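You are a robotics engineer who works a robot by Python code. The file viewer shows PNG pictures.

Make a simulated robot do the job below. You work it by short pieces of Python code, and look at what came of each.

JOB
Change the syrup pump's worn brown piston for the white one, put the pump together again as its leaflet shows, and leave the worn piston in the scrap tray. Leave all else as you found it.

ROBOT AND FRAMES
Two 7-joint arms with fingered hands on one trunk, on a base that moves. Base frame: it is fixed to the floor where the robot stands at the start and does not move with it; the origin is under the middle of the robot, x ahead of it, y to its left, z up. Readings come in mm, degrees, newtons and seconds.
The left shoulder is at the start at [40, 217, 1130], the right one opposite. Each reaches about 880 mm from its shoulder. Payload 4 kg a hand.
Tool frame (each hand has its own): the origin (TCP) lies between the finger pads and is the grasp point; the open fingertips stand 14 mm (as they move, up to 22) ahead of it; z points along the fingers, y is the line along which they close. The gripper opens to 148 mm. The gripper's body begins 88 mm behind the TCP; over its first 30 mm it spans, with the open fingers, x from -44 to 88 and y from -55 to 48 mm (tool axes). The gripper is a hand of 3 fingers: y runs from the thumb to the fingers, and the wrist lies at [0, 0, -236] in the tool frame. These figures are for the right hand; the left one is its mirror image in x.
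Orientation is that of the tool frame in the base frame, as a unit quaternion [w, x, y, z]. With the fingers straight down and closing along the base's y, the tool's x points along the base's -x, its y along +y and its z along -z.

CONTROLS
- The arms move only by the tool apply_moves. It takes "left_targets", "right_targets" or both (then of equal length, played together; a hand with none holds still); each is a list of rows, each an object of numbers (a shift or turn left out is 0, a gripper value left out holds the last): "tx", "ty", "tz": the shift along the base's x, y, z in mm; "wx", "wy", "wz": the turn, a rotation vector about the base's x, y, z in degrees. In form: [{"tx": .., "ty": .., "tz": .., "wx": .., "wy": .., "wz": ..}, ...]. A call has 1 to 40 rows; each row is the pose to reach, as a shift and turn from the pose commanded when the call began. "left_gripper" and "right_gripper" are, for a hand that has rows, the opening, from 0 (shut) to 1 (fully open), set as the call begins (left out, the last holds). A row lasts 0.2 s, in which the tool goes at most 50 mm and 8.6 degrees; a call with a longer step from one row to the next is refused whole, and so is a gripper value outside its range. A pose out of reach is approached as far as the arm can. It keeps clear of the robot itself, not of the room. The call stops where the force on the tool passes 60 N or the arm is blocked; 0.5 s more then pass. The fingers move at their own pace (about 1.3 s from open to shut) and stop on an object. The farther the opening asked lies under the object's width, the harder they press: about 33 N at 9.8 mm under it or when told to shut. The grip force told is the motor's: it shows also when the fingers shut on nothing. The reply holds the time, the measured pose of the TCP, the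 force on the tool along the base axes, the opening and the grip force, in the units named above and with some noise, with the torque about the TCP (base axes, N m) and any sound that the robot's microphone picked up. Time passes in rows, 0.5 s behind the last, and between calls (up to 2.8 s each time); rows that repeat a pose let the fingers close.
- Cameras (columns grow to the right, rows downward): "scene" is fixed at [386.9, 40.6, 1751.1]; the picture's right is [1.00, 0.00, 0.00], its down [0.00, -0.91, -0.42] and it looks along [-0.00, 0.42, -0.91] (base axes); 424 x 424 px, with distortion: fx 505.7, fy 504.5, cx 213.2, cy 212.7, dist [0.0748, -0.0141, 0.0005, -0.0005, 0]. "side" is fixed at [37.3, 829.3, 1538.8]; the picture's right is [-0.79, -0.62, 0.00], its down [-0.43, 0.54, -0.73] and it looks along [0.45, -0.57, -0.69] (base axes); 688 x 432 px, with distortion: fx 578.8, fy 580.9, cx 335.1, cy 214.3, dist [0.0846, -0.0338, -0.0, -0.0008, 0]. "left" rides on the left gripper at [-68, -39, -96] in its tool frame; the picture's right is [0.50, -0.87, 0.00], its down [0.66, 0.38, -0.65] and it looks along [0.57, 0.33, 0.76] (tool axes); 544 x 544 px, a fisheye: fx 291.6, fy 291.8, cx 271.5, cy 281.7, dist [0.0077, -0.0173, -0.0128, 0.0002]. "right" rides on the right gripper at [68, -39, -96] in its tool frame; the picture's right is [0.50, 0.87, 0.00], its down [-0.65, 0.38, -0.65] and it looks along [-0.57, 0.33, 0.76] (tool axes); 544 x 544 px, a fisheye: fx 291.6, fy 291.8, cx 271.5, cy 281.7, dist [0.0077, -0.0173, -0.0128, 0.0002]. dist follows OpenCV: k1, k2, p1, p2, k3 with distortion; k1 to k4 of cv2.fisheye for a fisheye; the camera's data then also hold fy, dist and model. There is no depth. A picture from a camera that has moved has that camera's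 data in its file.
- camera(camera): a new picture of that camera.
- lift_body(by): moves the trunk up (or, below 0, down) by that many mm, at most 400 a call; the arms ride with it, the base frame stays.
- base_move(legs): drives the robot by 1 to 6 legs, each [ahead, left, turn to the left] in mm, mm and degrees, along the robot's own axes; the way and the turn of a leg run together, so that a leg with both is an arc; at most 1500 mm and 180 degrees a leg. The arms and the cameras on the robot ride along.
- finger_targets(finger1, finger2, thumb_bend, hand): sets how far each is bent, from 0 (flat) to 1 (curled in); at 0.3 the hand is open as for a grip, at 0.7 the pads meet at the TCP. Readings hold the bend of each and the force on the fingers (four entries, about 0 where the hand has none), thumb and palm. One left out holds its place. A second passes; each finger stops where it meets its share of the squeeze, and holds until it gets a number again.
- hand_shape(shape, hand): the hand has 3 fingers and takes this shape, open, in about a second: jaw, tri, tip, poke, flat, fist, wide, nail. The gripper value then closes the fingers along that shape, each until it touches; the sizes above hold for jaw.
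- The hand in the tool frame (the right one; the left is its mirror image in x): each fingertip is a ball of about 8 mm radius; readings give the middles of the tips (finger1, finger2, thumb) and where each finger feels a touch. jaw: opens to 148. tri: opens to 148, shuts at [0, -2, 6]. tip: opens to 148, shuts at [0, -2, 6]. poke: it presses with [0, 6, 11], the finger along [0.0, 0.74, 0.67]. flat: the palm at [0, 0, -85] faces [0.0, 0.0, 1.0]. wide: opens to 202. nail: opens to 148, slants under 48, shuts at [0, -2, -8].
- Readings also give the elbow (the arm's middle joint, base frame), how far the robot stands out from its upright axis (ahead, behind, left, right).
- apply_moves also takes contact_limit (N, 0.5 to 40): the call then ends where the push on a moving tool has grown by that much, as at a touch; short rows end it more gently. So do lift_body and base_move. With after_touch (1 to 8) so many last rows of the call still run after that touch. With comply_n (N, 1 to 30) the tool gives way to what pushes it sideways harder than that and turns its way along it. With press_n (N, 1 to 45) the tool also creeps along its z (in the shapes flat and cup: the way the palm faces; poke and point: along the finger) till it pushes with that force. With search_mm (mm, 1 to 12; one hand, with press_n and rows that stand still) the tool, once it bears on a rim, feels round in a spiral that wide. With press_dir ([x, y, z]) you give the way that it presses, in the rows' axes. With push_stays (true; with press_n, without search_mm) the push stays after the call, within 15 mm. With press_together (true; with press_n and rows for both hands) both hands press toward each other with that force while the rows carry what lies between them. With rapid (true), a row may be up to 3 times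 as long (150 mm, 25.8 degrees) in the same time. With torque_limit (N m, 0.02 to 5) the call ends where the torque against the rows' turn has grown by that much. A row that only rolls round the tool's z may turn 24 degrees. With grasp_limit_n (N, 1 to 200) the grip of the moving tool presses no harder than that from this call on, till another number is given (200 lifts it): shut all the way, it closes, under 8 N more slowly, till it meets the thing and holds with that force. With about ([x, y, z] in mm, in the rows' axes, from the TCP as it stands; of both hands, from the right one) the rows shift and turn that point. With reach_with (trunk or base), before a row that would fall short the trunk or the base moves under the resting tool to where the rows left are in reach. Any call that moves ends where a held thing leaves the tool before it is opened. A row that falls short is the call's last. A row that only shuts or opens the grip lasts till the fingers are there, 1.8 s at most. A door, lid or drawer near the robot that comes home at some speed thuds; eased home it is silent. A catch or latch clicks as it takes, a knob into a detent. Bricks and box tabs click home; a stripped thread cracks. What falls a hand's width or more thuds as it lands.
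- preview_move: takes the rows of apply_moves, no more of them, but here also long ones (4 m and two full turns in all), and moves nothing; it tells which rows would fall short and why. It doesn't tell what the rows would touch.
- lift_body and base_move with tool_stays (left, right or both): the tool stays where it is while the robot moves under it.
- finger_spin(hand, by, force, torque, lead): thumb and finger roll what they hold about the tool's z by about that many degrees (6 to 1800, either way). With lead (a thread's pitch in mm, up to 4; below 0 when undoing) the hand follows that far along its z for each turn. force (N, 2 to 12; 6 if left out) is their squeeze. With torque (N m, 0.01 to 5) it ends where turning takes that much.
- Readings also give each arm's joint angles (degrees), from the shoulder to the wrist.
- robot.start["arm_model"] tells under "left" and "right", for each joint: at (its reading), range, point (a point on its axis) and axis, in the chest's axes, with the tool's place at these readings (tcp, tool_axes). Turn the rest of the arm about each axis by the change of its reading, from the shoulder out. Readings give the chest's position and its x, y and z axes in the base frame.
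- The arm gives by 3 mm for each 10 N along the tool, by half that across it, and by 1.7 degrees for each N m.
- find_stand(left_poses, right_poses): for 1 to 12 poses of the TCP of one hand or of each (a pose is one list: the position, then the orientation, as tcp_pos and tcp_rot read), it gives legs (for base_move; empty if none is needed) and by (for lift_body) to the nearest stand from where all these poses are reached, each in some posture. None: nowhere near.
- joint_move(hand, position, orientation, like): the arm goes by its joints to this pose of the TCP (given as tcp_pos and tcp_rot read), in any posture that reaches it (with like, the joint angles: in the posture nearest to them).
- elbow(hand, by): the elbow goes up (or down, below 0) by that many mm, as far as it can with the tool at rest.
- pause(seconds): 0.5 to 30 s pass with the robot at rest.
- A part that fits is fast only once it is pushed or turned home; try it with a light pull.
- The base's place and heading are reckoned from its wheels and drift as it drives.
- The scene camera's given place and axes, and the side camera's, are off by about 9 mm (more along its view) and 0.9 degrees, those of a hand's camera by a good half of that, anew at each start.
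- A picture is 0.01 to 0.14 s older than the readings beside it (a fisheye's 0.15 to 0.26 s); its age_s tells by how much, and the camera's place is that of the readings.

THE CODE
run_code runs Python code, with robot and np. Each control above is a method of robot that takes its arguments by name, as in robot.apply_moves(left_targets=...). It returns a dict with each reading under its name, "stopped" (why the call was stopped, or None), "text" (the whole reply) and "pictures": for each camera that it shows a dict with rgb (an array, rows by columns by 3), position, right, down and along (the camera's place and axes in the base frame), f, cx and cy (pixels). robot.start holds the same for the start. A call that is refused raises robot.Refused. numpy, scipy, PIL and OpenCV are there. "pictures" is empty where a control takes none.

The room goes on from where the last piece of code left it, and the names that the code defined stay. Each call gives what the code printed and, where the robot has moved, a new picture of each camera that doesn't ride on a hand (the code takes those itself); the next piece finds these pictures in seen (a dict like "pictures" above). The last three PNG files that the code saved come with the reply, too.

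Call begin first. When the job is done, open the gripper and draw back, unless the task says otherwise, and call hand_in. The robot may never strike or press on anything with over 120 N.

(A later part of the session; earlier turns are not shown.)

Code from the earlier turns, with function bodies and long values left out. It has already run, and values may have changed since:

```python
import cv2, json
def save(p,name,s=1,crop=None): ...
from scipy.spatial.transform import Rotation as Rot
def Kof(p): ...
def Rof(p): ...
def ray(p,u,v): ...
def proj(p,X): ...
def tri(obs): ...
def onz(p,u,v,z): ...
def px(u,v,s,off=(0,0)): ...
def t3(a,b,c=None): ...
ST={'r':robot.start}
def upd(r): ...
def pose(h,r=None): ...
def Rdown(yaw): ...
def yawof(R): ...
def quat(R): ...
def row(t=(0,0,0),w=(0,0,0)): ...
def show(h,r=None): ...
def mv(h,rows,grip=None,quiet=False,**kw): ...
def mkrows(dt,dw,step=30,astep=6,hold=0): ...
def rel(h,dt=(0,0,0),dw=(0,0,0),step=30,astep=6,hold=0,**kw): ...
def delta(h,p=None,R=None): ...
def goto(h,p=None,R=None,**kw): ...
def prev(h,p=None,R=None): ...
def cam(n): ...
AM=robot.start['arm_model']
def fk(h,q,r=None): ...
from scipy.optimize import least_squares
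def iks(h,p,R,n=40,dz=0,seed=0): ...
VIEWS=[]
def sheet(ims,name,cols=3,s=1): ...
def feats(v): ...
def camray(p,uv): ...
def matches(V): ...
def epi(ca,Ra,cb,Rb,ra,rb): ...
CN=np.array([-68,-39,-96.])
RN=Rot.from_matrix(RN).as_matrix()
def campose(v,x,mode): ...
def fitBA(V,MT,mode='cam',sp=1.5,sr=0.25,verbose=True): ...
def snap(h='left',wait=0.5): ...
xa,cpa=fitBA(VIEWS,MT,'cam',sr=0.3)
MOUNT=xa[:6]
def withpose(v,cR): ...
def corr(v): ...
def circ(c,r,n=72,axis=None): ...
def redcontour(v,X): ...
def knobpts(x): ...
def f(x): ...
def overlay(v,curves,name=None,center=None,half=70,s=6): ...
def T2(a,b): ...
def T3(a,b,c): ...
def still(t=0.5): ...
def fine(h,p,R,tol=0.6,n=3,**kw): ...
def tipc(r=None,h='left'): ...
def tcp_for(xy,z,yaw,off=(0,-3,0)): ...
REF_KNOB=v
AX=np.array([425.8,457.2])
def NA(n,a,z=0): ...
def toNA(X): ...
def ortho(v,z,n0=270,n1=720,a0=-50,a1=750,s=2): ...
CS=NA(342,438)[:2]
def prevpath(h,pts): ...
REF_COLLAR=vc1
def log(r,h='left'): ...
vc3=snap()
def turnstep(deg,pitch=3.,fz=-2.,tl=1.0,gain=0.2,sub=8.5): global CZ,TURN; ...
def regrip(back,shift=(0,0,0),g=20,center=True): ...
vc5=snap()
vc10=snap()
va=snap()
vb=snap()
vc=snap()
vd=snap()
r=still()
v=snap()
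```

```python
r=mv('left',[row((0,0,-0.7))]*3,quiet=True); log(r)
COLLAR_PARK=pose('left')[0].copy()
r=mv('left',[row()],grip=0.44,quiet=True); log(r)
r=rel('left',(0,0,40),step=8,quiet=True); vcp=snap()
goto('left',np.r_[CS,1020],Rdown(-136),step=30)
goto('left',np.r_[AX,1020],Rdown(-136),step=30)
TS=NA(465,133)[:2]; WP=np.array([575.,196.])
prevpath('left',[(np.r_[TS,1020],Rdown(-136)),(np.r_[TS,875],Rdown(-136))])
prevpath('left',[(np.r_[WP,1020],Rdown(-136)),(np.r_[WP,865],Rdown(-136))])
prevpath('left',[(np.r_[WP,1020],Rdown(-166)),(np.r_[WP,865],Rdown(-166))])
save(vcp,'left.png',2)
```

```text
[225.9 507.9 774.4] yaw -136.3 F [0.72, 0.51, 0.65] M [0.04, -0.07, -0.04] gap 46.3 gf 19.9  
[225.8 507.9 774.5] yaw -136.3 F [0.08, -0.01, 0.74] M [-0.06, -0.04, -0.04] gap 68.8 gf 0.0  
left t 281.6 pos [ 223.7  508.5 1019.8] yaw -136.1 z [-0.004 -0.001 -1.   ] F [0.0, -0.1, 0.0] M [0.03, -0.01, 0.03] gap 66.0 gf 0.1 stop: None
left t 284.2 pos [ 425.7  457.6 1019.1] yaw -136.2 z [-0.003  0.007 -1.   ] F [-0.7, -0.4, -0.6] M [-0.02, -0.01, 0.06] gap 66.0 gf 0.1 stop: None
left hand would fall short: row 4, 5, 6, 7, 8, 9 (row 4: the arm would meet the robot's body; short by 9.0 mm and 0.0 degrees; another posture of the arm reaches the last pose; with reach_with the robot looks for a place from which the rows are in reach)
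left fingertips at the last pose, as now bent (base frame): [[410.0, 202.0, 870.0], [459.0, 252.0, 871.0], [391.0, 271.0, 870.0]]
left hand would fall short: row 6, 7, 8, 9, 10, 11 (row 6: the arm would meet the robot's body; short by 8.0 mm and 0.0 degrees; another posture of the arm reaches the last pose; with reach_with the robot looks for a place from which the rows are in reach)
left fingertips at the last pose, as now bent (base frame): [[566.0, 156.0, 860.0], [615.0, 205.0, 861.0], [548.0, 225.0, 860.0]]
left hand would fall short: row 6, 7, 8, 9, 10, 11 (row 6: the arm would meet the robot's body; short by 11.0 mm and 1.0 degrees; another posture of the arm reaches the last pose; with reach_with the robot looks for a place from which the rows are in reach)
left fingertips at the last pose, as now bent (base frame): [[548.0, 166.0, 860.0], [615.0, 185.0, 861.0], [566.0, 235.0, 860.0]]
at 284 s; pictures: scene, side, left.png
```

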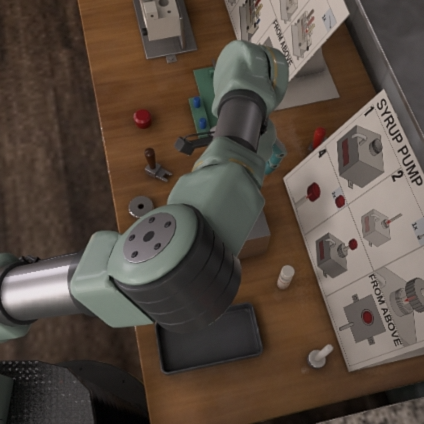

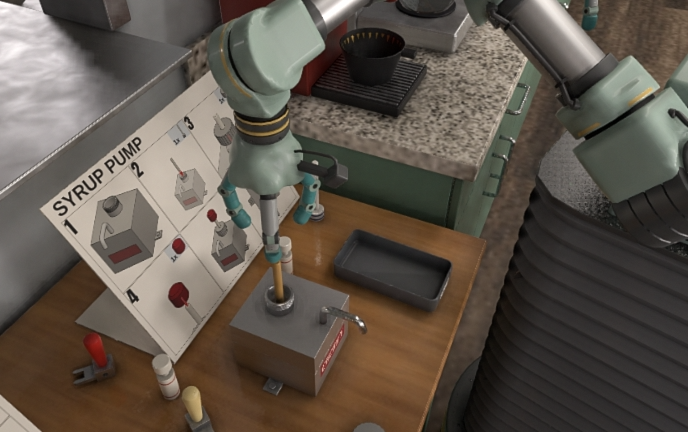

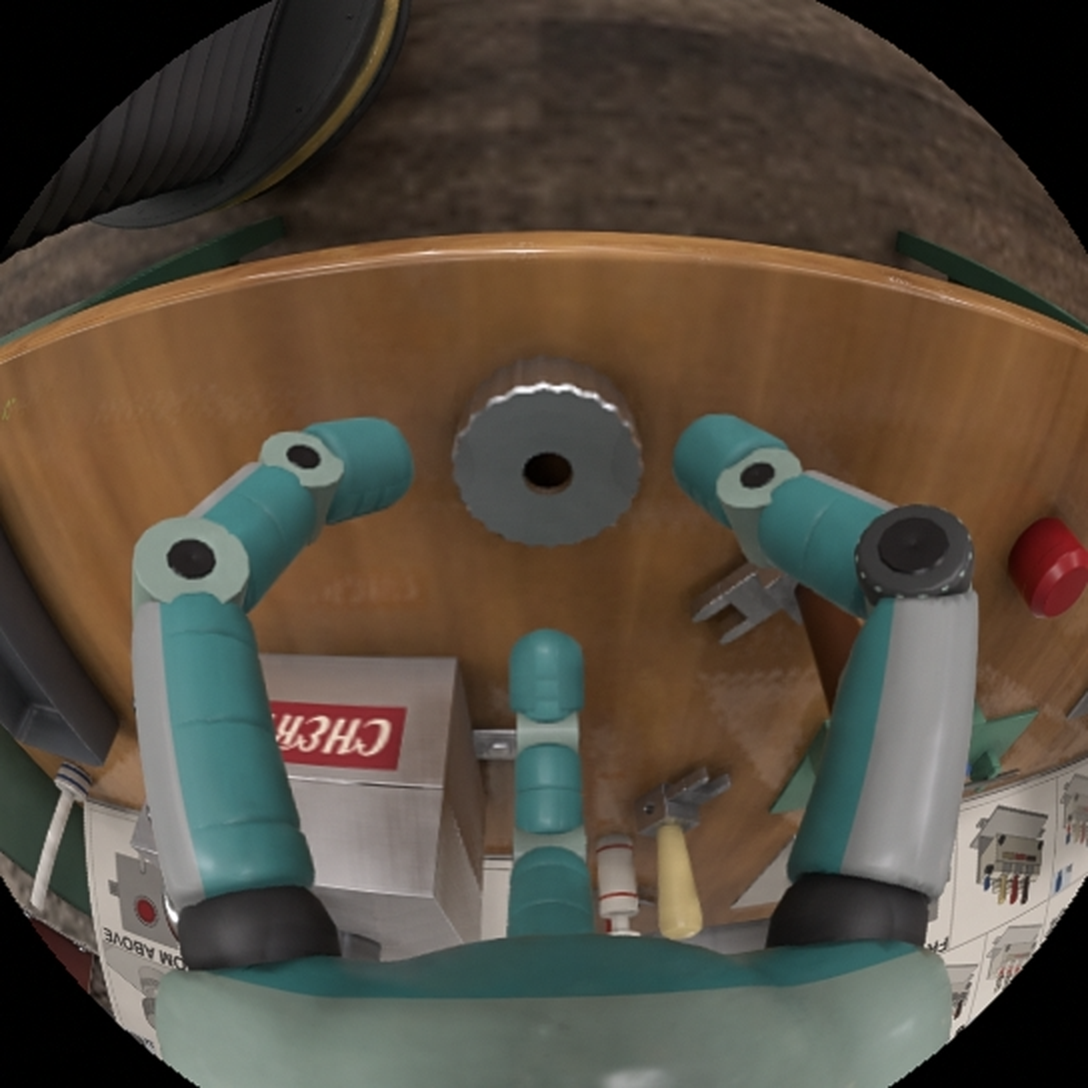

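```python
print(ST['r']['left_joint angles'],ST['r']['right_elbow'])
for nm,p in (('pump',np.r_[AX,1040]),('pump low',np.r_[AX,930]),('tray',np.r_[TS,875]),('white',np.r_[WP,865])):
    print(nm)
    S=[s for s in iks('left',p,Rdown(-136),n=40,seed=1)]
    for s in sorted(S,key=lambda s:s[1][1])[::2]: print('  ',s)
```

```text
[124.1, -8.2, 109.1, 98.2, 31.5, 87.8, 28.6] [296.8, -417.9, 1285.9]
pump
   (array([104.,  -9.,  79.,  96.,  30., 126.,  -0.]), array([ 394.,  187., 1214.]))
   (array([ 95.,  -7.,  68.,  96.,  23., 147., -17.]), array([ 404.,  201., 1167.]))
   (array([ 92.,  -5.,  63.,  95.,  14., 161., -30.]), array([ 407.,  211., 1147.]))
   (array([-21., 147.,  -9.,  96., -51.,  70., 109.]), array([ 176.,  418., 1394.]))
   (array([-20., 141.,  -3.,  96., 162., -75., -24.]), array([ 166.,  444., 1378.]))
   (array([-20., 140.,  -1.,  96., 160., -77., -21.]), array([ 164.,  451., 1372.]))
   (array([ -26.,  121.,   26.,   96.,  149., -101.,    4.]), array([ 154.,  519., 1291.]))
   (array([ 131.,   69., -116.,   96., -120.,  127.,  114.]), array([ 168.,  546., 1213.]))
   (array([  93.,   69.,  -65.,   96., -160.,  164.,   88.]), array([ 196.,  546., 1143.]))
   (array([  97.,   70.,  -70.,   96.,  164., -157.,   50.]), array([ 193.,  547., 1150.]))
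   (array([ 104.,   70.,  -79.,   96., -143.,  149.,  101.]), array([ 187.,  548., 1163.]))
   (array([ 119.,   70., -100.,   96., -129.,  136.,  110.]), array([ 176.,  548., 1191.]))
pump low
   (array([ 79.,  -7.,  68., 102.,  37., 147., -17.]), array([ 403.,  198., 1063.]))
   (array([ 78.,  -6.,  66., 102.,  35., 152., -20.]), array([ 401.,  202., 1056.]))
   (array([138.,  14., 147., 102.,   9.,  44.,  73.]), array([ 293.,  316., 1367.]))
   (array([-32., 145., -12., 102., -46.,  48., 117.]), array([ 224.,  427., 1357.]))
   (array([-31., 138.,  -4., 102., -61.,  55., 125.]), array([ 206.,  459., 1338.]))
   (array([ 136.,   68., -143.,  102.,  132.,  -94.,    7.]), array([ 166.,  546., 1215.]))
   (array([-44., 112.,  38., 102., 132., -94.,   7.]), array([ 165.,  547., 1214.]))
   (array([ 132.,   69., -137.,  102., -107.,   97.,  130.]), array([ 165.,  549., 1204.]))
   (array([  63.,   70.,  -47.,  102.,  140., -141.,   36.]), array([ 179.,  551., 1076.]))
   (array([ 119.,   73., -118.,  102., -116.,  106.,  127.]), array([ 164.,  556., 1173.]))
   (array([  80.,   74.,  -69.,  102., -136.,  127.,  116.]), array([ 171.,  557., 1109.]))
   (array([  96.,   74.,  -89.,  102., -127.,  118.,  122.]), array([ 167.,  558., 1135.]))
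tray
   (array([-51., 145.,  30., 121., 120., -54.,  30.]), array([ 296.,  411., 1297.]))
   (array([  61.,   47.,  -52.,  120.,  141., -149.,   80.]), array([ 284.,  464., 1006.]))
   (array([  65.,   49.,  -59.,  121.,  135., -139.,   73.]), array([ 284.,  473., 1027.]))
   (array([  70.,   50.,  -65.,  121.,  132., -132.,   69.]), array([ 284.,  478., 1045.]))
   (array([  76.,   52.,  -73.,  121.,  128., -123.,   64.]), array([ 284.,  484., 1069.]))
   (array([  77.,   52.,  -75.,  121., -136.,  121.,  160.]), array([ 284.,  485., 1074.]))
   (array([  97.,   52., -101.,  121., -120.,  100.,  171.]), array([ 286.,  486., 1145.]))
   (array([  84.,   53.,  -84.,  121.,  125., -114.,   59.]), array([ 285.,  487., 1097.]))
white
   (array([116., -22., 147.,  80.,  34.,  64.,  85.]), array([ 362.,   91., 1247.]))
   (array([ 116.,   18., -146.,   80.,  -66.,   63.,  152.]), array([ 370.,  312., 1250.]))
   (array([  63.,   22.,  -42.,   80.,  129., -164.,   66.]), array([360., 333., 985.]))
   (array([ 64.,  22., -43.,  80., 163., 162., 100.]), array([361., 335., 987.]))
   (array([  65.,   24.,  -46.,   80.,  124., -155.,   60.]), array([361., 342., 994.]))
   (array([ 102.,   29., -117.,   80., -100.,   86.,  155.]), array([ 369.,  368., 1179.]))
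   (array([  84.,   32.,  -82.,   80.,  122., -114.,   39.]), array([ 366.,  381., 1088.]))
   (array([  86.,   32.,  -86.,   80.,  122., -111.,   38.]), array([ 366.,  382., 1099.]))
at 284 s; pictures: none, as the robot has not moved
```

```python
def iknear(h,p,R,q0,w=0.02):
    rg=np.array(AM[h]['range']); q0=np.array(q0,float)
    def f(q):
        P,M,_=fk(h,q); return np.r_[(P-p),200*Rot.from_matrix(M@R.as_matrix().T).as_rotvec(),w*(q-q0)]
    s=least_squares(f,np.clip(q0,rg[:,0]+1,rg[:,1]-1),bounds=(rg[:,0],rg[:,1])); return s.x,np.linalg.norm(s.fun[:6])
qc=ST['r']['left_joint angles']
for P in [(300,520,1100),(200,600,1100),(350,450,1120),(250,680,1080)]:
    P=np.array(P,float)
    qa,ea=iknear('left',P,Rdown(-136),qc)
    for g in ([110,70,-95,96,135,-125,10],[110,70,-95,96,-130,135,105]):
        qb,eb=iknear('left',P,Rdown(-136),g)
        T=np.array([fk('left',qa+(qb-qa)*t)[0] for t in np.linspace(0,1,21)])
        E=np.array([fk('left',qa+(qb-qa)*t)[2][[3,5]] for t in np.linspace(0,1,21)]).reshape(-1,3)
        print(P,qa.round(0),qb.round(0),round(ea,1),round(eb,1),'dev',np.linalg.norm(T-P,axis=1).max().round(0),'tcp box',T.min(0).round(0),T.max(0).round(0),'arm',E.min(0).round(0),E.max(0).round(0))
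```

```text
[ 300.  520. 1100.] [139.   0. 100. 102.  17.  88.  17.] [ 170.   78. -144.  102.  164. -147.   32.] 0.0 37.5 dev 830.0 tcp box [-315.  119. 1086.] [ 411.  707. 1702.] arm [ -96.  247. 1211.] [ 330.  568. 1567.]
[ 300.  520. 1100.] [139.   0. 100. 102.  17.  88.  17.] [ 170.   80. -139.  101. -147.  164.   80.] 0.0 13.7 dev 552.0 tcp box [-131.  175. 1098.] [ 324.  554. 1406.] arm [ -99.  247. 1197.] [ 316.  571. 1564.]
[ 200.  600. 1100.] [146.  14.  92.  99.  12.  83.   9.] [  49.  117.  -31.   99.  164. -138.    1.] 0.0 0.0 dev 572.0 tcp box [-202.  508. 1083.] [ 367.  763. 1635.] arm [ -57.  333. 1144.] [ 263.  650. 1424.]
[ 200.  600. 1100.] [146.  14.  92.  99.  12.  83.   9.] [  54.  113.  -30.   99. -132.  149.   70.] 0.0 0.0 dev 418.0 tcp box [-111.  358. 1086.] [ 283.  600. 1396.] arm [ -50.  333. 1145.] [ 262.  649. 1425.]
[ 350.  450. 1120.] [138. -10. 104. 103.  15.  94.  24.] [ 169.   66. -147.  103.  164. -129.   26.] 0.0 3.9 dev 848.0 tcp box [-306.    9. 1118.] [ 428.  681. 1672.] arm [ -77.  179. 1277.] [ 350.  542. 1572.]
[ 350.  450. 1120.] [138. -10. 104. 103.  15.  94.  24.] [ 142.   73. -109.  103. -138.  160.   96.] 0.0 0.0 dev 506.0 tcp box [ -75.  175. 1120.] [ 358.  513. 1388.] arm [ -15.  179. 1220.] [ 350.  556. 1561.]
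[ 250.  680. 1080.] [139.  26.  96.  76.  12.  92.  13.] [  36.  104.  -15.   76.  158. -150.   -3.] 0.0 0.1 dev 530.0 tcp box [ -77.  646. 1063.] [ 404.  899. 1578.] arm [  19.  403. 1125.] [ 263.  734. 1382.]
[ 250.  680. 1080.] [139.  26.  96.  76.  12.  92.  13.] [  31.  108.  -18.   76. -129.  137.   63.] 0.0 0.1 dev 458.0 tcp box [-102.  477. 1064.] [ 343.  689. 1444.] arm [  12.  403. 1125.] [ 263.  736. 1386.]
at 284 s; pictures: none, as the robot has not moved
```

```python
r=upd(robot.lift_body(by=150)); show('left'); print(r['chest position'],r['trunk travel left (down, up)'])
r=goto('left',(400,600,1140),Rdown(-136),hold=1); print(r['left_joint angles'],r['left_elbow'])
P=pose('left')[0]
for s in sorted(iks('left',P,Rdown(-136),n=40,seed=2),key=lambda s:s[1][1]): print('  ',s)
```

```text
left t 286.6 pos [ 426.2  457.3 1169.1] yaw -136.2 z [-0.004  0.009 -1.   ] F [-0.8, 0.8, -0.9] M [0.01, -0.02, 0.01] gap 66.0 gf 0.0 stop: None
[6.1, 0.8, 1270.1] [-440.0, 65.0]
left t 289.1 pos [ 400.3  600.8 1141.4] yaw -135.7 z [ 0.007 -0.008 -1.   ] F [0.3, 0.1, -0.9] M [0.01, 0.02, -0.01] gap 66.0 gf 0.1 stop: None
[121.2, 14.0, 107.3, 80.4, 29.4, 87.6, 24.2] [341.8, 331.4, 1441.9]
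   (array([104.,  12.,  87.,  79.,  39., 113.,   5.]), array([ 379.,  322., 1357.]))
   (array([107.,  12.,  90.,  79.,  38., 109.,   8.]), array([ 375.,  323., 1371.]))
   (array([  94.,   14.,   74.,   79.,  -41., -134.,  -89.]), array([ 385.,  332., 1301.]))
   (array([ 87.,  16.,  65.,  79.,  34., 153., -23.]), array([ 382.,  346., 1265.]))
   (array([ 86.,  17.,  64.,  78.,  32., 157., -26.]), array([ 381.,  348., 1260.]))
   (array([  84.,   18.,   62.,   79.,   -4., -164.,  -64.]), array([ 379.,  352., 1252.]))
   (array([ 85.,  18.,  62.,  79.,  29., 163., -31.]), array([ 379.,  352., 1253.]))
   (array([ 131.,   19.,  122.,   78., -122.,  -76.,  -97.]), array([ 305.,  360., 1478.]))
   (array([146.,  32., 144.,  79., -20.,  66.,  71.]), array([ 227.,  424., 1507.]))
   (array([-22., 126.,  -8.,  79., -71.,  82.,  96.]), array([ 148.,  512., 1457.]))
   (array([-22., 119.,   3.,  79., 149., -92., -27.]), array([ 133.,  534., 1426.]))
   (array([ -26.,  111.,   20.,   79., -104.,  105.,   97.]), array([ 125.,  554., 1383.]))
   (array([ -27.,  109.,   23.,   79.,  142., -107.,  -15.]), array([ 124.,  557., 1376.]))
   (array([  69.,   75.,  -40.,   79.,  152., -164.,   27.]), array([ 153.,  564., 1252.]))
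   (array([  69.,   75.,  -40.,   79.,  152., -164.,   26.]), array([ 153.,  564., 1252.]))
   (array([  76.,   77.,  -50.,   79.,  146., -154.,   18.]), array([ 147.,  566., 1264.]))
   (array([  75.,   77.,  -49.,   79., -164.,  154.,   68.]), array([ 147.,  566., 1263.]))
   (array([  76.,   77.,  -50.,   79.,  146., -154.,   18.]), array([ 147.,  566., 1264.]))
   (array([ 129.,   78., -120.,   79., -128.,  125.,   90.]), array([ 128.,  568., 1325.]))
   (array([ 106.,   79.,  -89.,   79.,  140., -136.,    4.]), array([ 134.,  569., 1298.]))
at 289 s; pictures: scene, side
```

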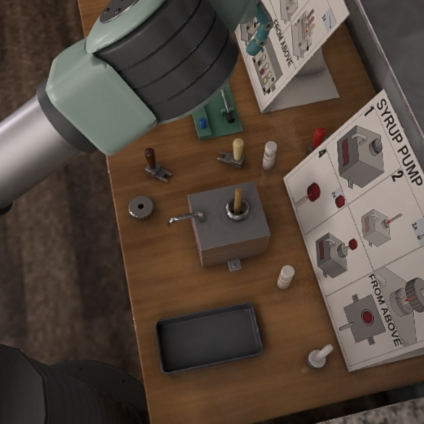

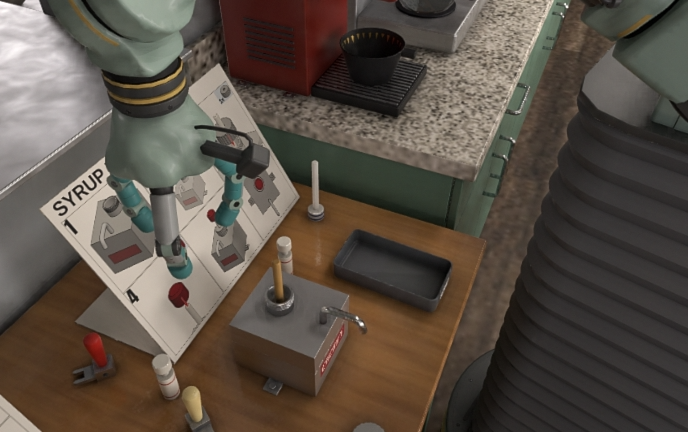

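```python
for like in ([100,79,-81,79,-143,139,82],[100,79,-81,79,141,-139,6]):
    try:
        r=upd(robot.joint_move(hand='left',position=[400,600,1140],orientation=quat(Rdown(-136)),like=like))
        log(r); print(r['left_joint angles'],r['left_elbow']); break
    except robot.Refused as e: print('refused',e)
```

```text
refused it found no way there; nothing moved
refused it found no way there; nothing moved
at 289 s; pictures: scene, side
```

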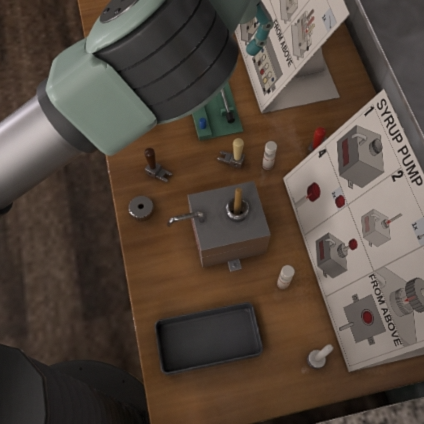

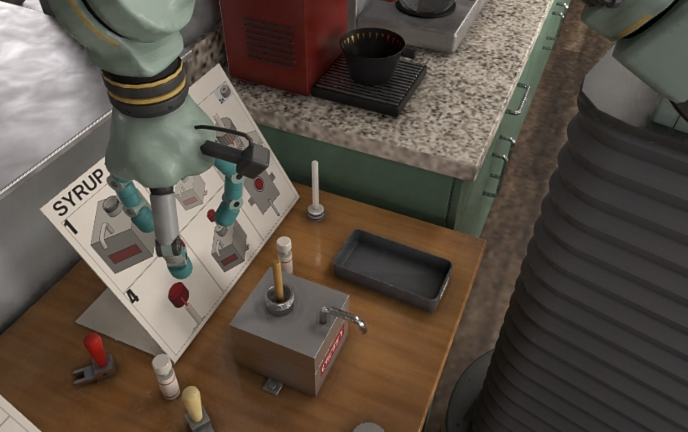

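```python
for yaw in (-136,-76,-16):
    print('yaw',yaw)
    prevpath('left',[(np.r_[AX,1060],Rdown(yaw)),(np.r_[TS,1040],Rdown(yaw)),(np.r_[TS,875],Rdown(yaw))])
    prevpath('left',[(np.r_[AX,1060],Rdown(yaw)),(np.r_[WP,1020],Rdown(yaw)),(np.r_[WP,865],Rdown(yaw))])
qc=ST['r']['left_joint angles']
Rt=Rot.from_rotvec(np.array([0.707,-0.707,0])*45,degrees=True)*Rdown(-136); print(Rt.as_matrix()[:,2])
for s in sorted(iks('left',np.array([480,680,1180.]),Rt,n=40,seed=2),key=lambda s:s[0][2]): print('  ',s)
```

```text
yaw -136
left hand would fall short: row 8, 9, 10, 11, 12, 13 (row 8: the arm would meet the robot's body; short by 8.0 mm and 0.0 degrees; another posture of the arm reaches the last pose; with reach_with the robot looks for a place from which the rows are in reach)
left fingertips at the last pose, as now bent (base frame): [[408.0, 202.0, 868.0], [457.0, 251.0, 868.0], [390.0, 270.0, 869.0]]
left hand would fall short: row 11 (row 11: the arm would meet the robot's body; short by 30.0 mm and 0.0 degrees; another posture of the arm reaches the last pose; with reach_with the robot looks for a place from which the rows are in reach)
left fingertips at the last pose, as now bent (base frame): [[564.0, 155.0, 858.0], [614.0, 205.0, 858.0], [546.0, 224.0, 859.0]]
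yaw -76
left hand would fall short: row 12, 13, 14, 15, 16, 17 (row 12: the arm would meet the robot's body; short by 7.0 mm and 0.0 degrees; another posture of the arm reaches the last pose; with reach_with the robot looks for a place from which the rows are in reach)
left fingertips at the last pose, as now bent (base frame): [[447.0, 212.0, 868.0], [429.0, 280.0, 868.0], [378.0, 231.0, 869.0]]
left hand would fall short: row 15, 16 (row 15: the arm would meet the robot's body; short by 28.0 mm and 0.0 degrees; another posture of the arm reaches the last pose; with reach_with the robot looks for a place from which the rows are in reach)
left fingertips at the last pose, as now bent (base frame): [[603.0, 166.0, 858.0], [585.0, 233.0, 858.0], [535.0, 185.0, 859.0]]
yaw -16
left hand would fall short: row 18, 19, 20, 21, 22, 23, 24 (row 18: joint 2, 6 at its end (1 is at the shoulder); short by 14.0 mm and 0.0 degrees; another posture of the arm reaches the last pose; with reach_with the robot looks for a place from which the rows are in reach)
left fingertips at the last pose, as now bent (base frame): [[458.0, 252.0, 868.0], [390.0, 270.0, 868.0], [407.0, 201.0, 869.0]]
left hand would fall short: row 20, 21, 22, 23, 24, 25, 26 (row 20: the arm would meet the robot's body; short by 41.0 mm and 0.0 degrees; another posture of the arm reaches the last pose; with reach_with the robot looks for a place from which the rows are in reach)
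left fingertips at the last pose, as now bent (base frame): [[614.0, 205.0, 858.0], [546.0, 223.0, 858.0], [563.0, 155.0, 859.0]]
[ 0.49994069  0.49994069 -0.70719064]
   (array([ 154.,   84., -146.,   96., -146.,   84.,  123.]), array([  86.,  578., 1309.]))
   (array([ 123.,   86., -111.,   96.,   83.,  -89.,   -9.]), array([  89.,  579., 1290.]))
   (array([ 119.,   86., -107.,   96.,   83.,  -90.,   -9.]), array([  89.,  579., 1289.]))
   (array([  94.,   86.,  -80.,   96., -152.,   92.,  116.]), array([  91.,  579., 1280.]))
   (array([ 83.,  86., -68.,  96.,  82., -92.,  -9.]), array([  92.,  579., 1276.]))
   (array([ -26.,  147.,  -34.,   96., -109.,    7., -172.]), array([ 194.,  429., 1525.]))
   (array([ -26.,  147.,  -34.,   96., -109.,    7., -172.]), array([ 194.,  429., 1525.]))
   (array([ -26.,  147.,  -34.,   96., -109.,    7., -172.]), array([ 194.,  429., 1526.]))
   (array([ -26.,  147.,  -34.,   96., -109.,    7., -172.]), array([ 194.,  429., 1525.]))
   (array([ -26.,  147.,  -34.,   96., -109.,    7., -172.]), array([ 193.,  430., 1525.]))
   (array([ -26.,  147.,  -34.,   96., -109.,    7., -172.]), array([ 194.,  429., 1525.]))
   (array([ -10.,  120.,  -11.,   96., -121.,   49.,  150.]), array([ 101.,  534., 1441.]))
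   (array([  36.,   78.,  -10.,   96.,   81., -106.,  -11.]), array([ 113.,  572., 1221.]))
   (array([  36.,   77.,   -8.,   96.,   81., -108.,  -12.]), array([ 115.,  570., 1216.]))
   (array([ -8., 107.,   3.,  96.,  84., -69.,  -6.]), array([  84.,  566., 1371.]))
   (array([-10., 102.,  10.,  96.,  84., -75.,  -7.]), array([  83.,  572., 1347.]))
   (array([ 38.,  57.,  13.,  96., 160., 130.,  67.]), array([ 180.,  528., 1138.]))
   (array([ 38.,  57.,  14.,  96., 159., 131.,  66.]), array([ 182.,  526., 1136.]))
   (array([-15.,  99.,  19.,  96.,  84., -80.,  -8.]), array([  84.,  575., 1328.]))
   (array([  42.,   49.,   20.,   96.,   68., -138.,  -25.]), array([ 217.,  497., 1117.]))
   (array([ 44.,  45.,  24.,  96., 137., 140.,  43.]), array([ 234.,  483., 1112.]))
   (array([ -19.,   98.,   25.,   96., -144.,   82.,  125.]), array([  85.,  576., 1319.]))
   (array([  47.,   41.,   27.,   96.,   60., -142.,  -34.]), array([ 254.,  465., 1108.]))
   (array([ 58.,  27.,  40.,  96., 111., 137.,  18.]), array([ 318.,  402., 1122.]))
   (array([  66.,   20.,   50.,   96.,   16., -128.,  -78.]), array([ 355.,  361., 1153.]))
   (array([ 75.,  14.,  60.,  96., 101., 116.,   7.]), array([ 380.,  327., 1196.]))
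   (array([  77.,   13.,   61.,   96.,   -4., -114.,  -99.]), array([ 383.,  323., 1203.]))
   (array([-51.,  94.,  62.,  96.,  83., -89.,  -9.]), array([  89.,  579., 1293.]))
   (array([ 81.,  11.,  66.,  96.,  99., 107.,   5.]), array([ 391.,  311., 1229.]))
   (array([110.,   7.,  98.,  96.,  95.,  67.,  -1.]), array([ 377.,  287., 1392.]))
   (array([143.,  22., 134.,  96.,  98.,  14., -10.]), array([ 253.,  375., 1523.]))
   (array([155.,  34., 147.,  96.,  74.,  -9.,  12.]), array([ 187.,  436., 1524.]))
at 289 s; pictures: scene, side
```

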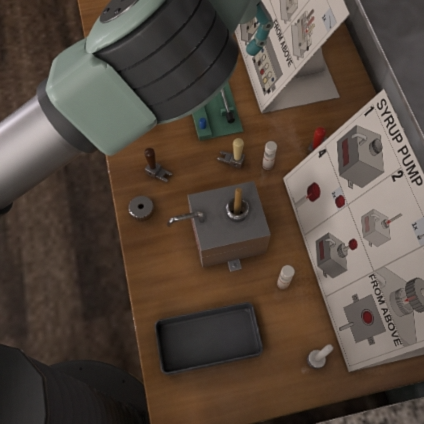

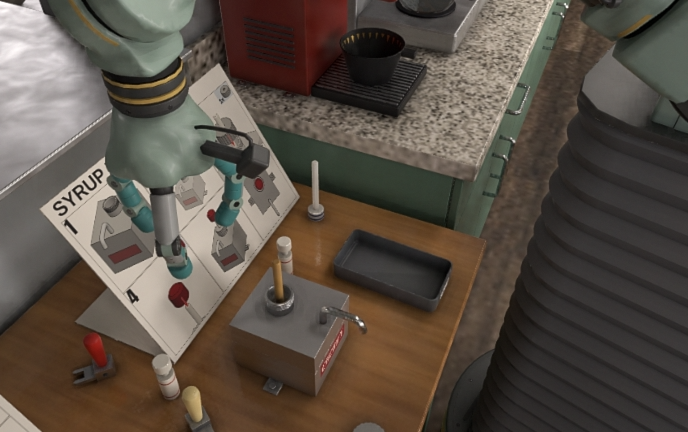

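```python
r=goto('left',(330,600,1140),Rdown(-136),hold=1)
r=upd(robot.base_move(legs=[[0,0,-18]])); log(r); print(r['robot x, y, heading'],r['chest position'],r['stands out'])
for yaw in (-136,):
    prevpath('left',[(np.r_[AX,1060],Rdown(yaw)),(np.r_[TS,1040],Rdown(yaw)),(np.r_[TS,875],Rdown(yaw))])
    prevpath('left',[(np.r_[AX,1060],Rdown(yaw)),(np.r_[WP,1020],Rdown(yaw)),(np.r_[WP,865],Rdown(yaw))])
    prevpath('left',[(np.r_[AX,1060],Rdown(yaw)),(np.r_[AX,880],Rdown(yaw))])
```

```text
left t 290.5 pos [ 328.7  598.5 1138.4] yaw -136.1 z [-0.001  0.004 -1.   ] F [0.6, -0.4, -0.6] M [-0.02, -0.03, -0.03] gap 66.0 gf 0.0 stop: None
[ 494.7  469.9 1138.7] yaw -153.9 F [-0.2, -0.2, -0.2] M [0.02, 0.0, 0.01] gap 66.0 gf 0.0  
[0.9, -2.0, -17.8] [4.8, 0.7, 1269.5] [419.0, 276.0, 661.0, 483.0]
every row is in reach
left fingertips at the last pose, as now bent (base frame): [[409.0, 202.0, 870.0], [459.0, 251.0, 870.0], [391.0, 271.0, 870.0]]
every row is in reach
left fingertips at the last pose, as now bent (base frame): [[565.0, 156.0, 860.0], [615.0, 205.0, 860.0], [547.0, 224.0, 860.0]]
every row is in reach
left fingertips at the last pose, as now bent (base frame): [[416.0, 417.0, 875.0], [466.0, 466.0, 875.0], [398.0, 486.0, 875.0]]
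at 292 s; pictures: scene, side
```

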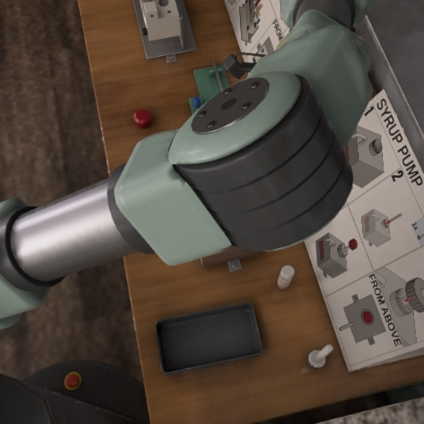

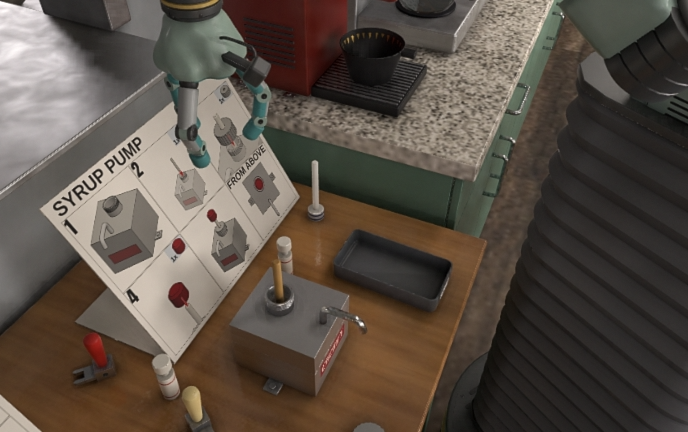

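```python
r=goto('left',np.r_[AX,1060],Rdown(-136),hold=1); print(r['left_joint angles'],r['left_elbow'])
r=goto('left',np.r_[AX,1000],Rdown(-136),hold=1,step=15)
v=snap(); x,y=AX
sheet([overlay(corr(w),[circ((x,y,954),4.5),circ((x,y,883),21),circ((x,y,883),17),circ((x,y,856.5),21),[[358.9,379,856.2],[328.9,495.1,856.6],[488.7,411.6,856.7],[459.5,529,856.5]]],center=(x,y,870),half=100,s=4.5) for w in (vd,v)],'v.png',2)
```

```text
left t 293.5 pos [ 427.   457.4 1061.7] yaw -136.0 z [-0.003  0.001 -1.   ] F [0.0, 0.0, 0.7] M [-0.03, -0.02, -0.01] gap 66.0 gf 0.1 stop: None
[119.6, 14.2, 106.4, 112.3, 50.3, 69.2, 16.5] [431.2, 214.6, 1431.2]
left t 295.0 pos [425.1 457.4 998.5] yaw -136.1 z [ 0.003 -0.001 -1.   ] F [0.3, 0.8, 0.4] M [-0.03, -0.01, 0.0] gap 66.0 gf 0.1 stop: None
at 295 s; pictures: scene, side, v.png
```

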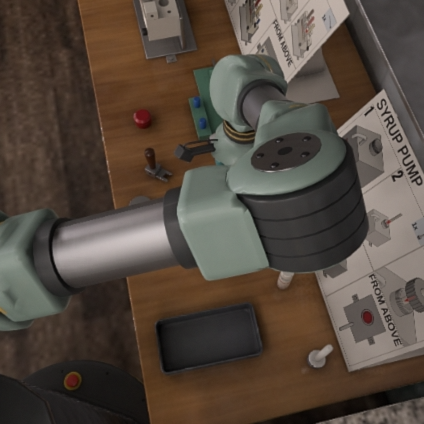

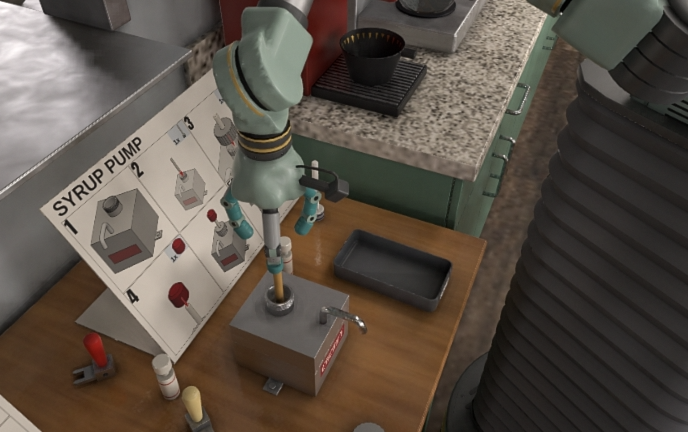

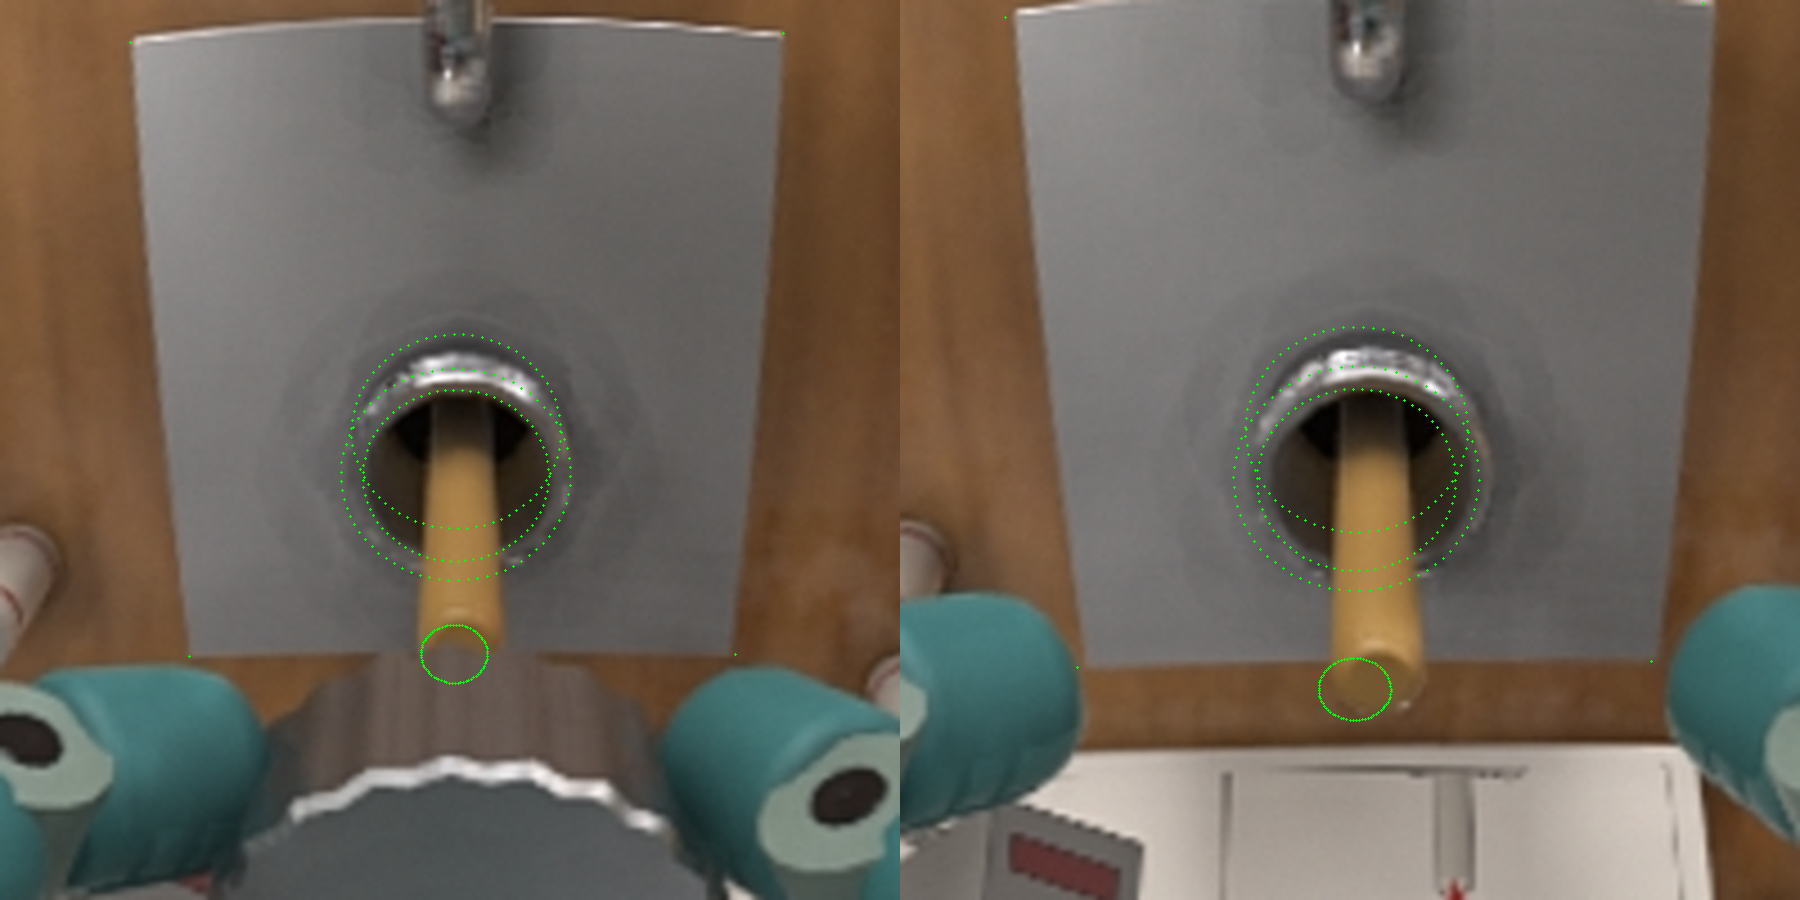

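```python
MAPV=VIEWS[:10]; MAP=[]
for i,a in enumerate(MAPV):
    ka,da=feats(a); tr={}
    for j,b in enumerate(MAPV):
        if i==j or np.linalg.norm(cpa[i][0]-cpa[j][0])<20: continue
        kb,db=feats(b)
        m=[x for x,y in cv2.BFMatcher().knnMatch(da,db,k=2) if x.distance<0.75*y.distance]
        ra=camray(a,ka[[x.queryIdx for x in m]]); rb=camray(b,kb[[x.trainIdx for x in m]])
        e,X=epi(*cpa[i],*cpa[j],ra,rb)
        for x,ee,XX,r2 in zip(m,e,X,rb):
            if abs(ee)*291<0.6 and 740<XX[2]<1030: tr.setdefault(x.queryIdx,[]).append((cpa[j][0],r2@cpa[j][1]))
    for q,obs in tr.items():
        obs=obs+[(cpa[i][0],camray(a,ka[[q]])[0]@cpa[i][1])]
        A=sum(np.eye(3)-np.outer(d,d) for o,d in obs); b=sum((np.eye(3)-np.outer(d,d))@o for o,d in obs)
        if np.linalg.eigvalsh(A)[0]<0.02: continue
        X=np.linalg.solve(A,b); err=max(np.linalg.norm(np.cross(X-o,d))/np.linalg.norm(X-o)*291 for o,d in obs)
        if err<0.8 and not (np.hypot(*(X[:2]-AX))<30): MAP.append((X,da[q]))
MX=np.array([m[0] for m in MAP]); MD=np.array([m[1] for m in MAP]); print(len(MX))
def loc(v,verbose=True):
    k,d=feats(v); w=corr(v); uv=proj(w,MX)
    D=np.linalg.norm(k[:,None]-uv[None],axis=2)<14
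    dd=np.sqrt(np.maximum((d**2).sum(1)[:,None]+(MD**2).sum(1)[None]-2*d@MD.T,0)); dd[~D]=1e9
    j=dd.argmin(1); ok=dd[np.arange(len(k)),j]<220
    X=MX[j[ok]]; rr=camray(v,k[ok]); c0=np.array(w['position']); Rc=Rof(w)
    def f(x,sel=slice(None)):
        c=(X[sel]-c0-x[:3])@(Rc@Rot.from_rotvec(np.radians(x[3:])).as_matrix().T).T; c/=np.linalg.norm(c,axis=1)[:,None]
        return ((c-rr[sel])*291).ravel()
    s=least_squares(f,np.zeros(6),loss='soft_l1',f_scale=0.5); s=least_squares(f,s.x,loss='cauchy',f_scale=0.4)
    e=np.linalg.norm(s.fun.reshape(-1,3),axis=1); n=(e<0.8).sum()
    dR=Rot.from_rotvec(np.radians(s.x[3:])); c=c0+s.x[:3]; R=Rc@dR.as_matrix().T
    cn,Rn=CN+RN.T@MOUNT[:3],Rot.from_rotvec(np.radians(MOUNT[3:])).as_matrix()@RN
    M=R.T@Rn; tcp=c-M@cn; Rt=Rot.from_matrix(M)
    if verbose: print('loc n',n,'/',len(e),'tcp',tcp.round(1),'read',v['tcp'],'diff',(tcp-v['tcp']).round(1),'z',M[:,2].round(3),'yaw %.1f'%yawof(Rt))
    o=withpose(v,(c,R)); o['mtcp']=tcp; o['mR']=Rt; return o
for w in (REF_KNOB,REF_COLLAR,vc3,vc5,vc10,vd,v): loc(w)
```

```text
2688
loc n 93 / 198 tcp [426.2 457.2 955.2] read [425.8 457.  954.2] diff [0.4 0.2 1. ] z [-0.001  0.002 -1.   ] yaw -135.7
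loc n 32 / 99 tcp [424.7 455.  883.1] read [425.3 455.6 884.6] diff [-0.6 -0.6 -1.5] z [ 0.01 -0.   -1.  ] yaw -135.6
loc n 68 / 99 tcp [423.8 456.4 884. ] read [423.2 457.2 883.2] diff [ 0.6 -0.8  0.8] z [ 0.    -0.009 -1.   ] yaw -116.3
loc n 30 / 42 tcp [425.4 456.  888.3] read [426.6 455.5 888.2] diff [-1.2  0.5  0.1] z [ 0.007  0.005 -1.   ] yaw -15.9
loc n 29 / 44 tcp [424.6 456.7 894.5] read [425.5 456.  893.4] diff [-0.9  0.7  1.1] z [ 0.005  0.003 -1.   ] yaw -15.9
loc n 208 / 288 tcp [ 424.8  458.2 1018.3] read [ 424.8  457.9 1017.6] diff [-0.   0.3  0.7] z [ 0.006 -0.006 -1.   ] yaw -135.7
loc n 186 / 284 tcp [ 425.7  457.  1000.1] read [424.9 457.2 998.8] diff [ 0.8 -0.2  1.3] z [ 0.002  0.    -1.   ] yaw -136.1
at 295 s; pictures: none, as the robot has not moved
```

```python
AXM=np.array([425.5,457.0])
r=mv('left',[row()],grip=0.24,quiet=True)
w=loc(snap())
r=rel('left',np.r_[AXM+[-0.3,1.0],944]-w['mtcp'],step=6,contact_limit=4,hold=2,quiet=True); log(r)
v=snap(); w=loc(v)
r=mv('left',[row()],grip=0.0,grasp_limit_n=6,quiet=True); r=still(1); log(r); print(r['left_finger forces'],r.get('left_touch'),tipc())
v2=snap()
sheet([x['rgb'][110:410,122:422] for x in (v,v2)],'v.png',2,3)
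```

```text
loc n 188 / 264 tcp [426.  457.4 999.3] read [425.3 457.6 998.3] diff [ 0.7 -0.2  1. ] z [ 0.004  0.001 -1.   ] yaw -136.1
[424.6 454.8 944.3] yaw -136.1 F [0.3, -0.44, -0.06] M [-0.02, 0.0, -0.01] gap 34.9 gf 0.1  
loc n 85 / 179 tcp [425.8 454.9 945.1] read [424.6 454.8 944.4] diff [1.2 0.1 0.7] z [ 0.002  0.001 -1.   ] yaw -136.1
[424.2 455.6 944.1] yaw -136.1 F [0.16, 0.02, 0.28] M [0.01, 0.02, 0.01] gap 8.3 gf 6.3  
[5.6, 5.5, 0.0, 0.0, 5.2, 0.0] [[-3.8, 3.0, 6.1], [6.7, 3.5, 6.4], [0.4, -5.3, 6.3]] (array([1. , 0.5, 5.4]), 10.9, array([425.4, 455.9, 938.7]))
at 304 s; pictures: scene, side, v.png
```

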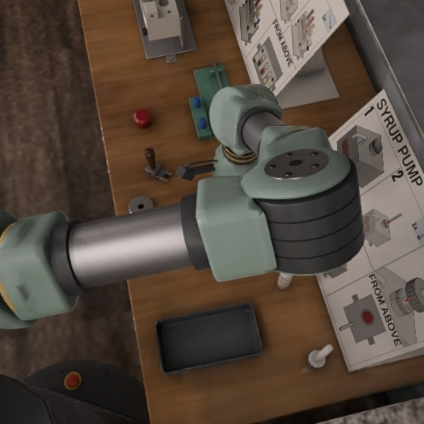

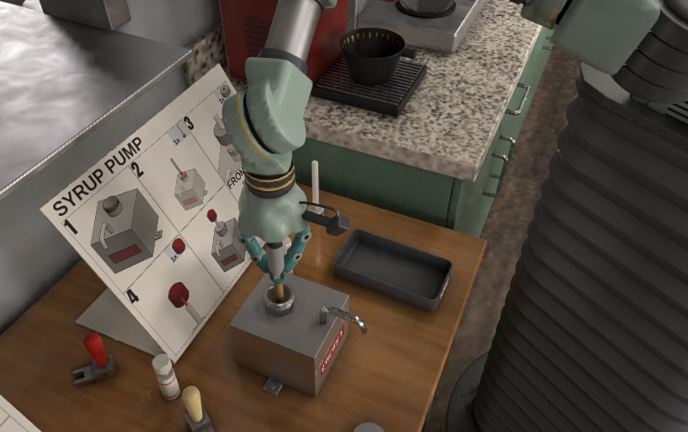

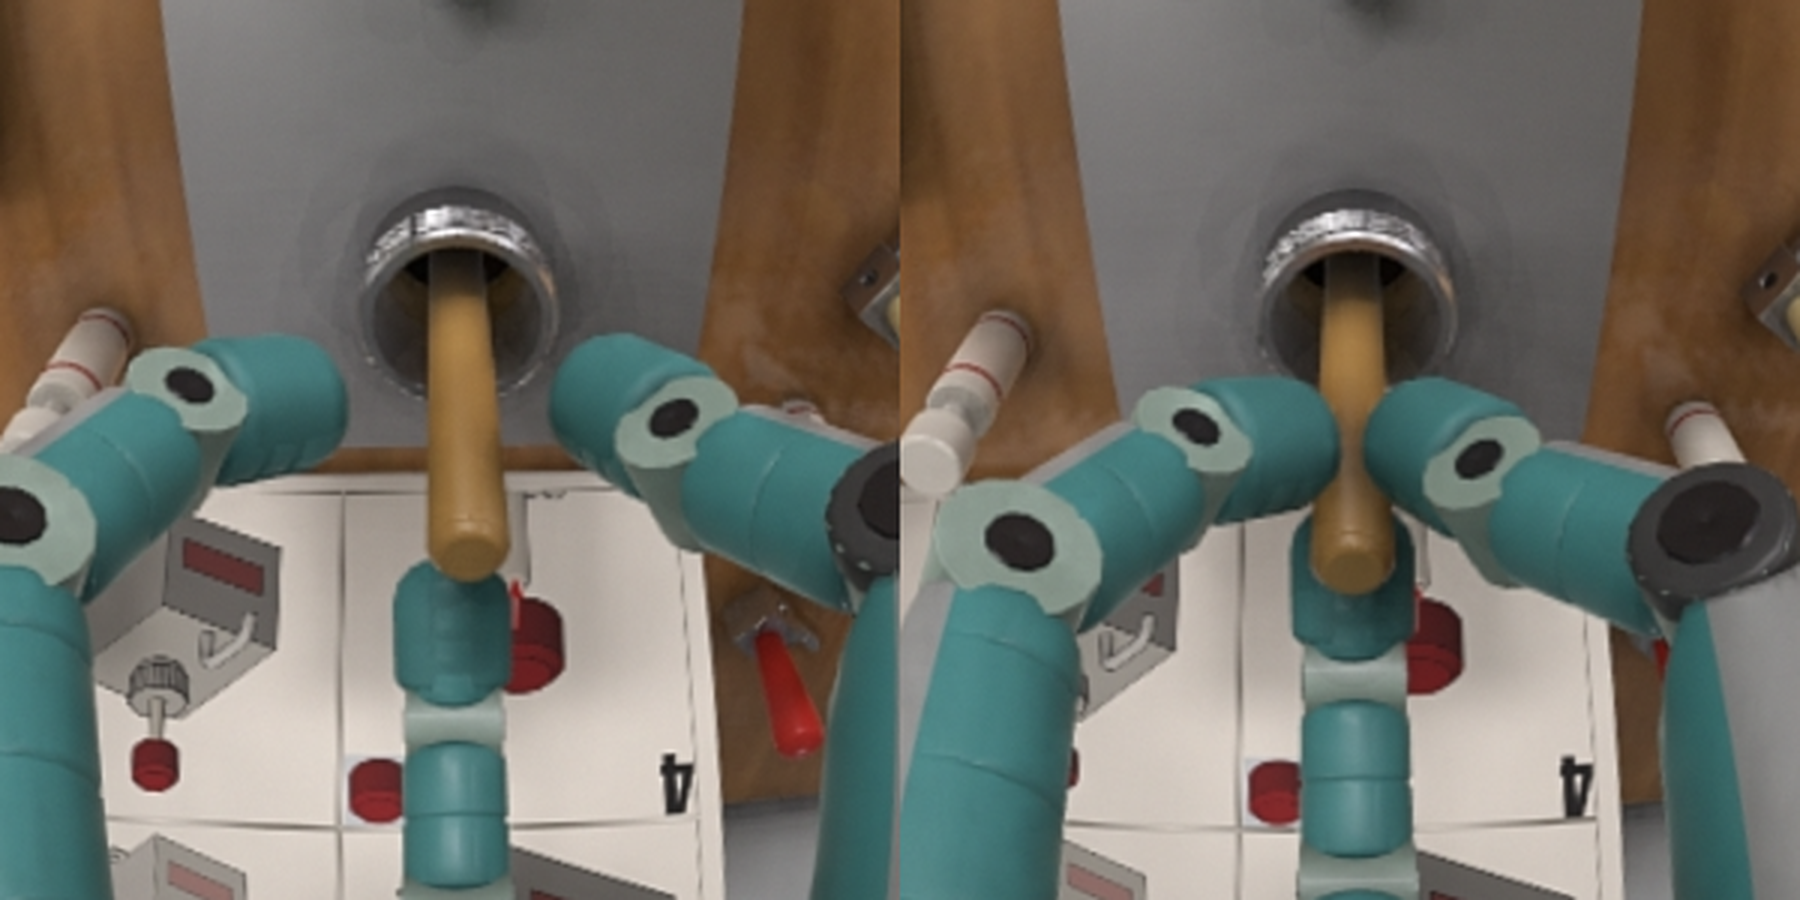

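```python
r=mv('left',[row((0,1.5,0))]*3,grip=0.0,grasp_limit_n=14,quiet=True); log(r); print(r['left_finger forces'],r.get('left_touch'))
OUT=[loc(snap())]
for dz in (25,25,15,15):
    r=rel('left',(0,0,dz),step=3,contact_limit=6,hold=2,quiet=True); log(r)
    OUT.append(loc(snap()))
    if r['stopped']: break
sheet([x['rgb'][110:350,152:392] for x in OUT],'v.png',3,2.7)
save(cam('side'),'side.png',6,(190,150,400,370))
```

```text
[425.1 457.8 943.2] yaw -136.1 F [0.17, -0.36, -0.2] M [-0.03, -0.03, 0.01] gap 8.7 gf 13.8  
[11.8, 12.0, 0.0, 0.0, 12.0, 0.0] [[-4.0, 2.8, 6.1], [6.5, 3.5, 5.8], [0.2, -5.2, 4.7]]
loc n 62 / 126 tcp [426.  457.  944.4] read [425.1 457.8 943.1] diff [ 0.9 -0.8  1.3] z [ 0.001 -0.001 -1.   ] yaw -136.1
[424.7 458.8 967.8] yaw -136.1 F [0.05, -0.06, -0.67] M [-0.03, 0.04, -0.01] gap 8.7 gf 14.0  
loc n 94 / 156 tcp [425.6 458.4 969.6] read [424.8 458.7 967.8] diff [ 0.8 -0.3  1.8] z [ 0.002 -0.001 -1.   ] yaw -136.1
[424.8 458.7 994.9] yaw -136.1 F [0.05, 0.43, -0.38] M [0.0, 0.01, 0.0] gap 8.3 gf 13.8  
loc n 126 / 206 tcp [424.7 457.5 994.1] read [424.8 458.8 994.9] diff [-0.1 -1.3 -0.8] z [ 0.004  0.    -1.   ] yaw -136.1
[ 424.5  456.4 1009.2] yaw -136.1 F [-0.27, -0.07, -0.41] M [0.04, 0.02, -0.03] gap 8.3 gf 14.1  
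loc n 169 / 242 tcp [ 425.3  457.1 1009.3] read [ 424.6  456.4 1009.2] diff [0.7 0.7 0.1] z [ 0.004  0.001 -1.   ] yaw -136.1
[ 426.   458.2 1023.5] yaw -136.1 F [0.06, -0.03, 0.05] M [0.01, 0.0, -0.02] gap 8.3 gf 14.2  
loc n 174 / 252 tcp [ 426.4  457.7 1024.5] read [ 426.   458.1 1023.4] diff [ 0.4 -0.4  1.1] z [ 0.004  0.001 -1.   ] yaw -136.1
at 315 s; pictures: scene, side, v.png, side.png
```

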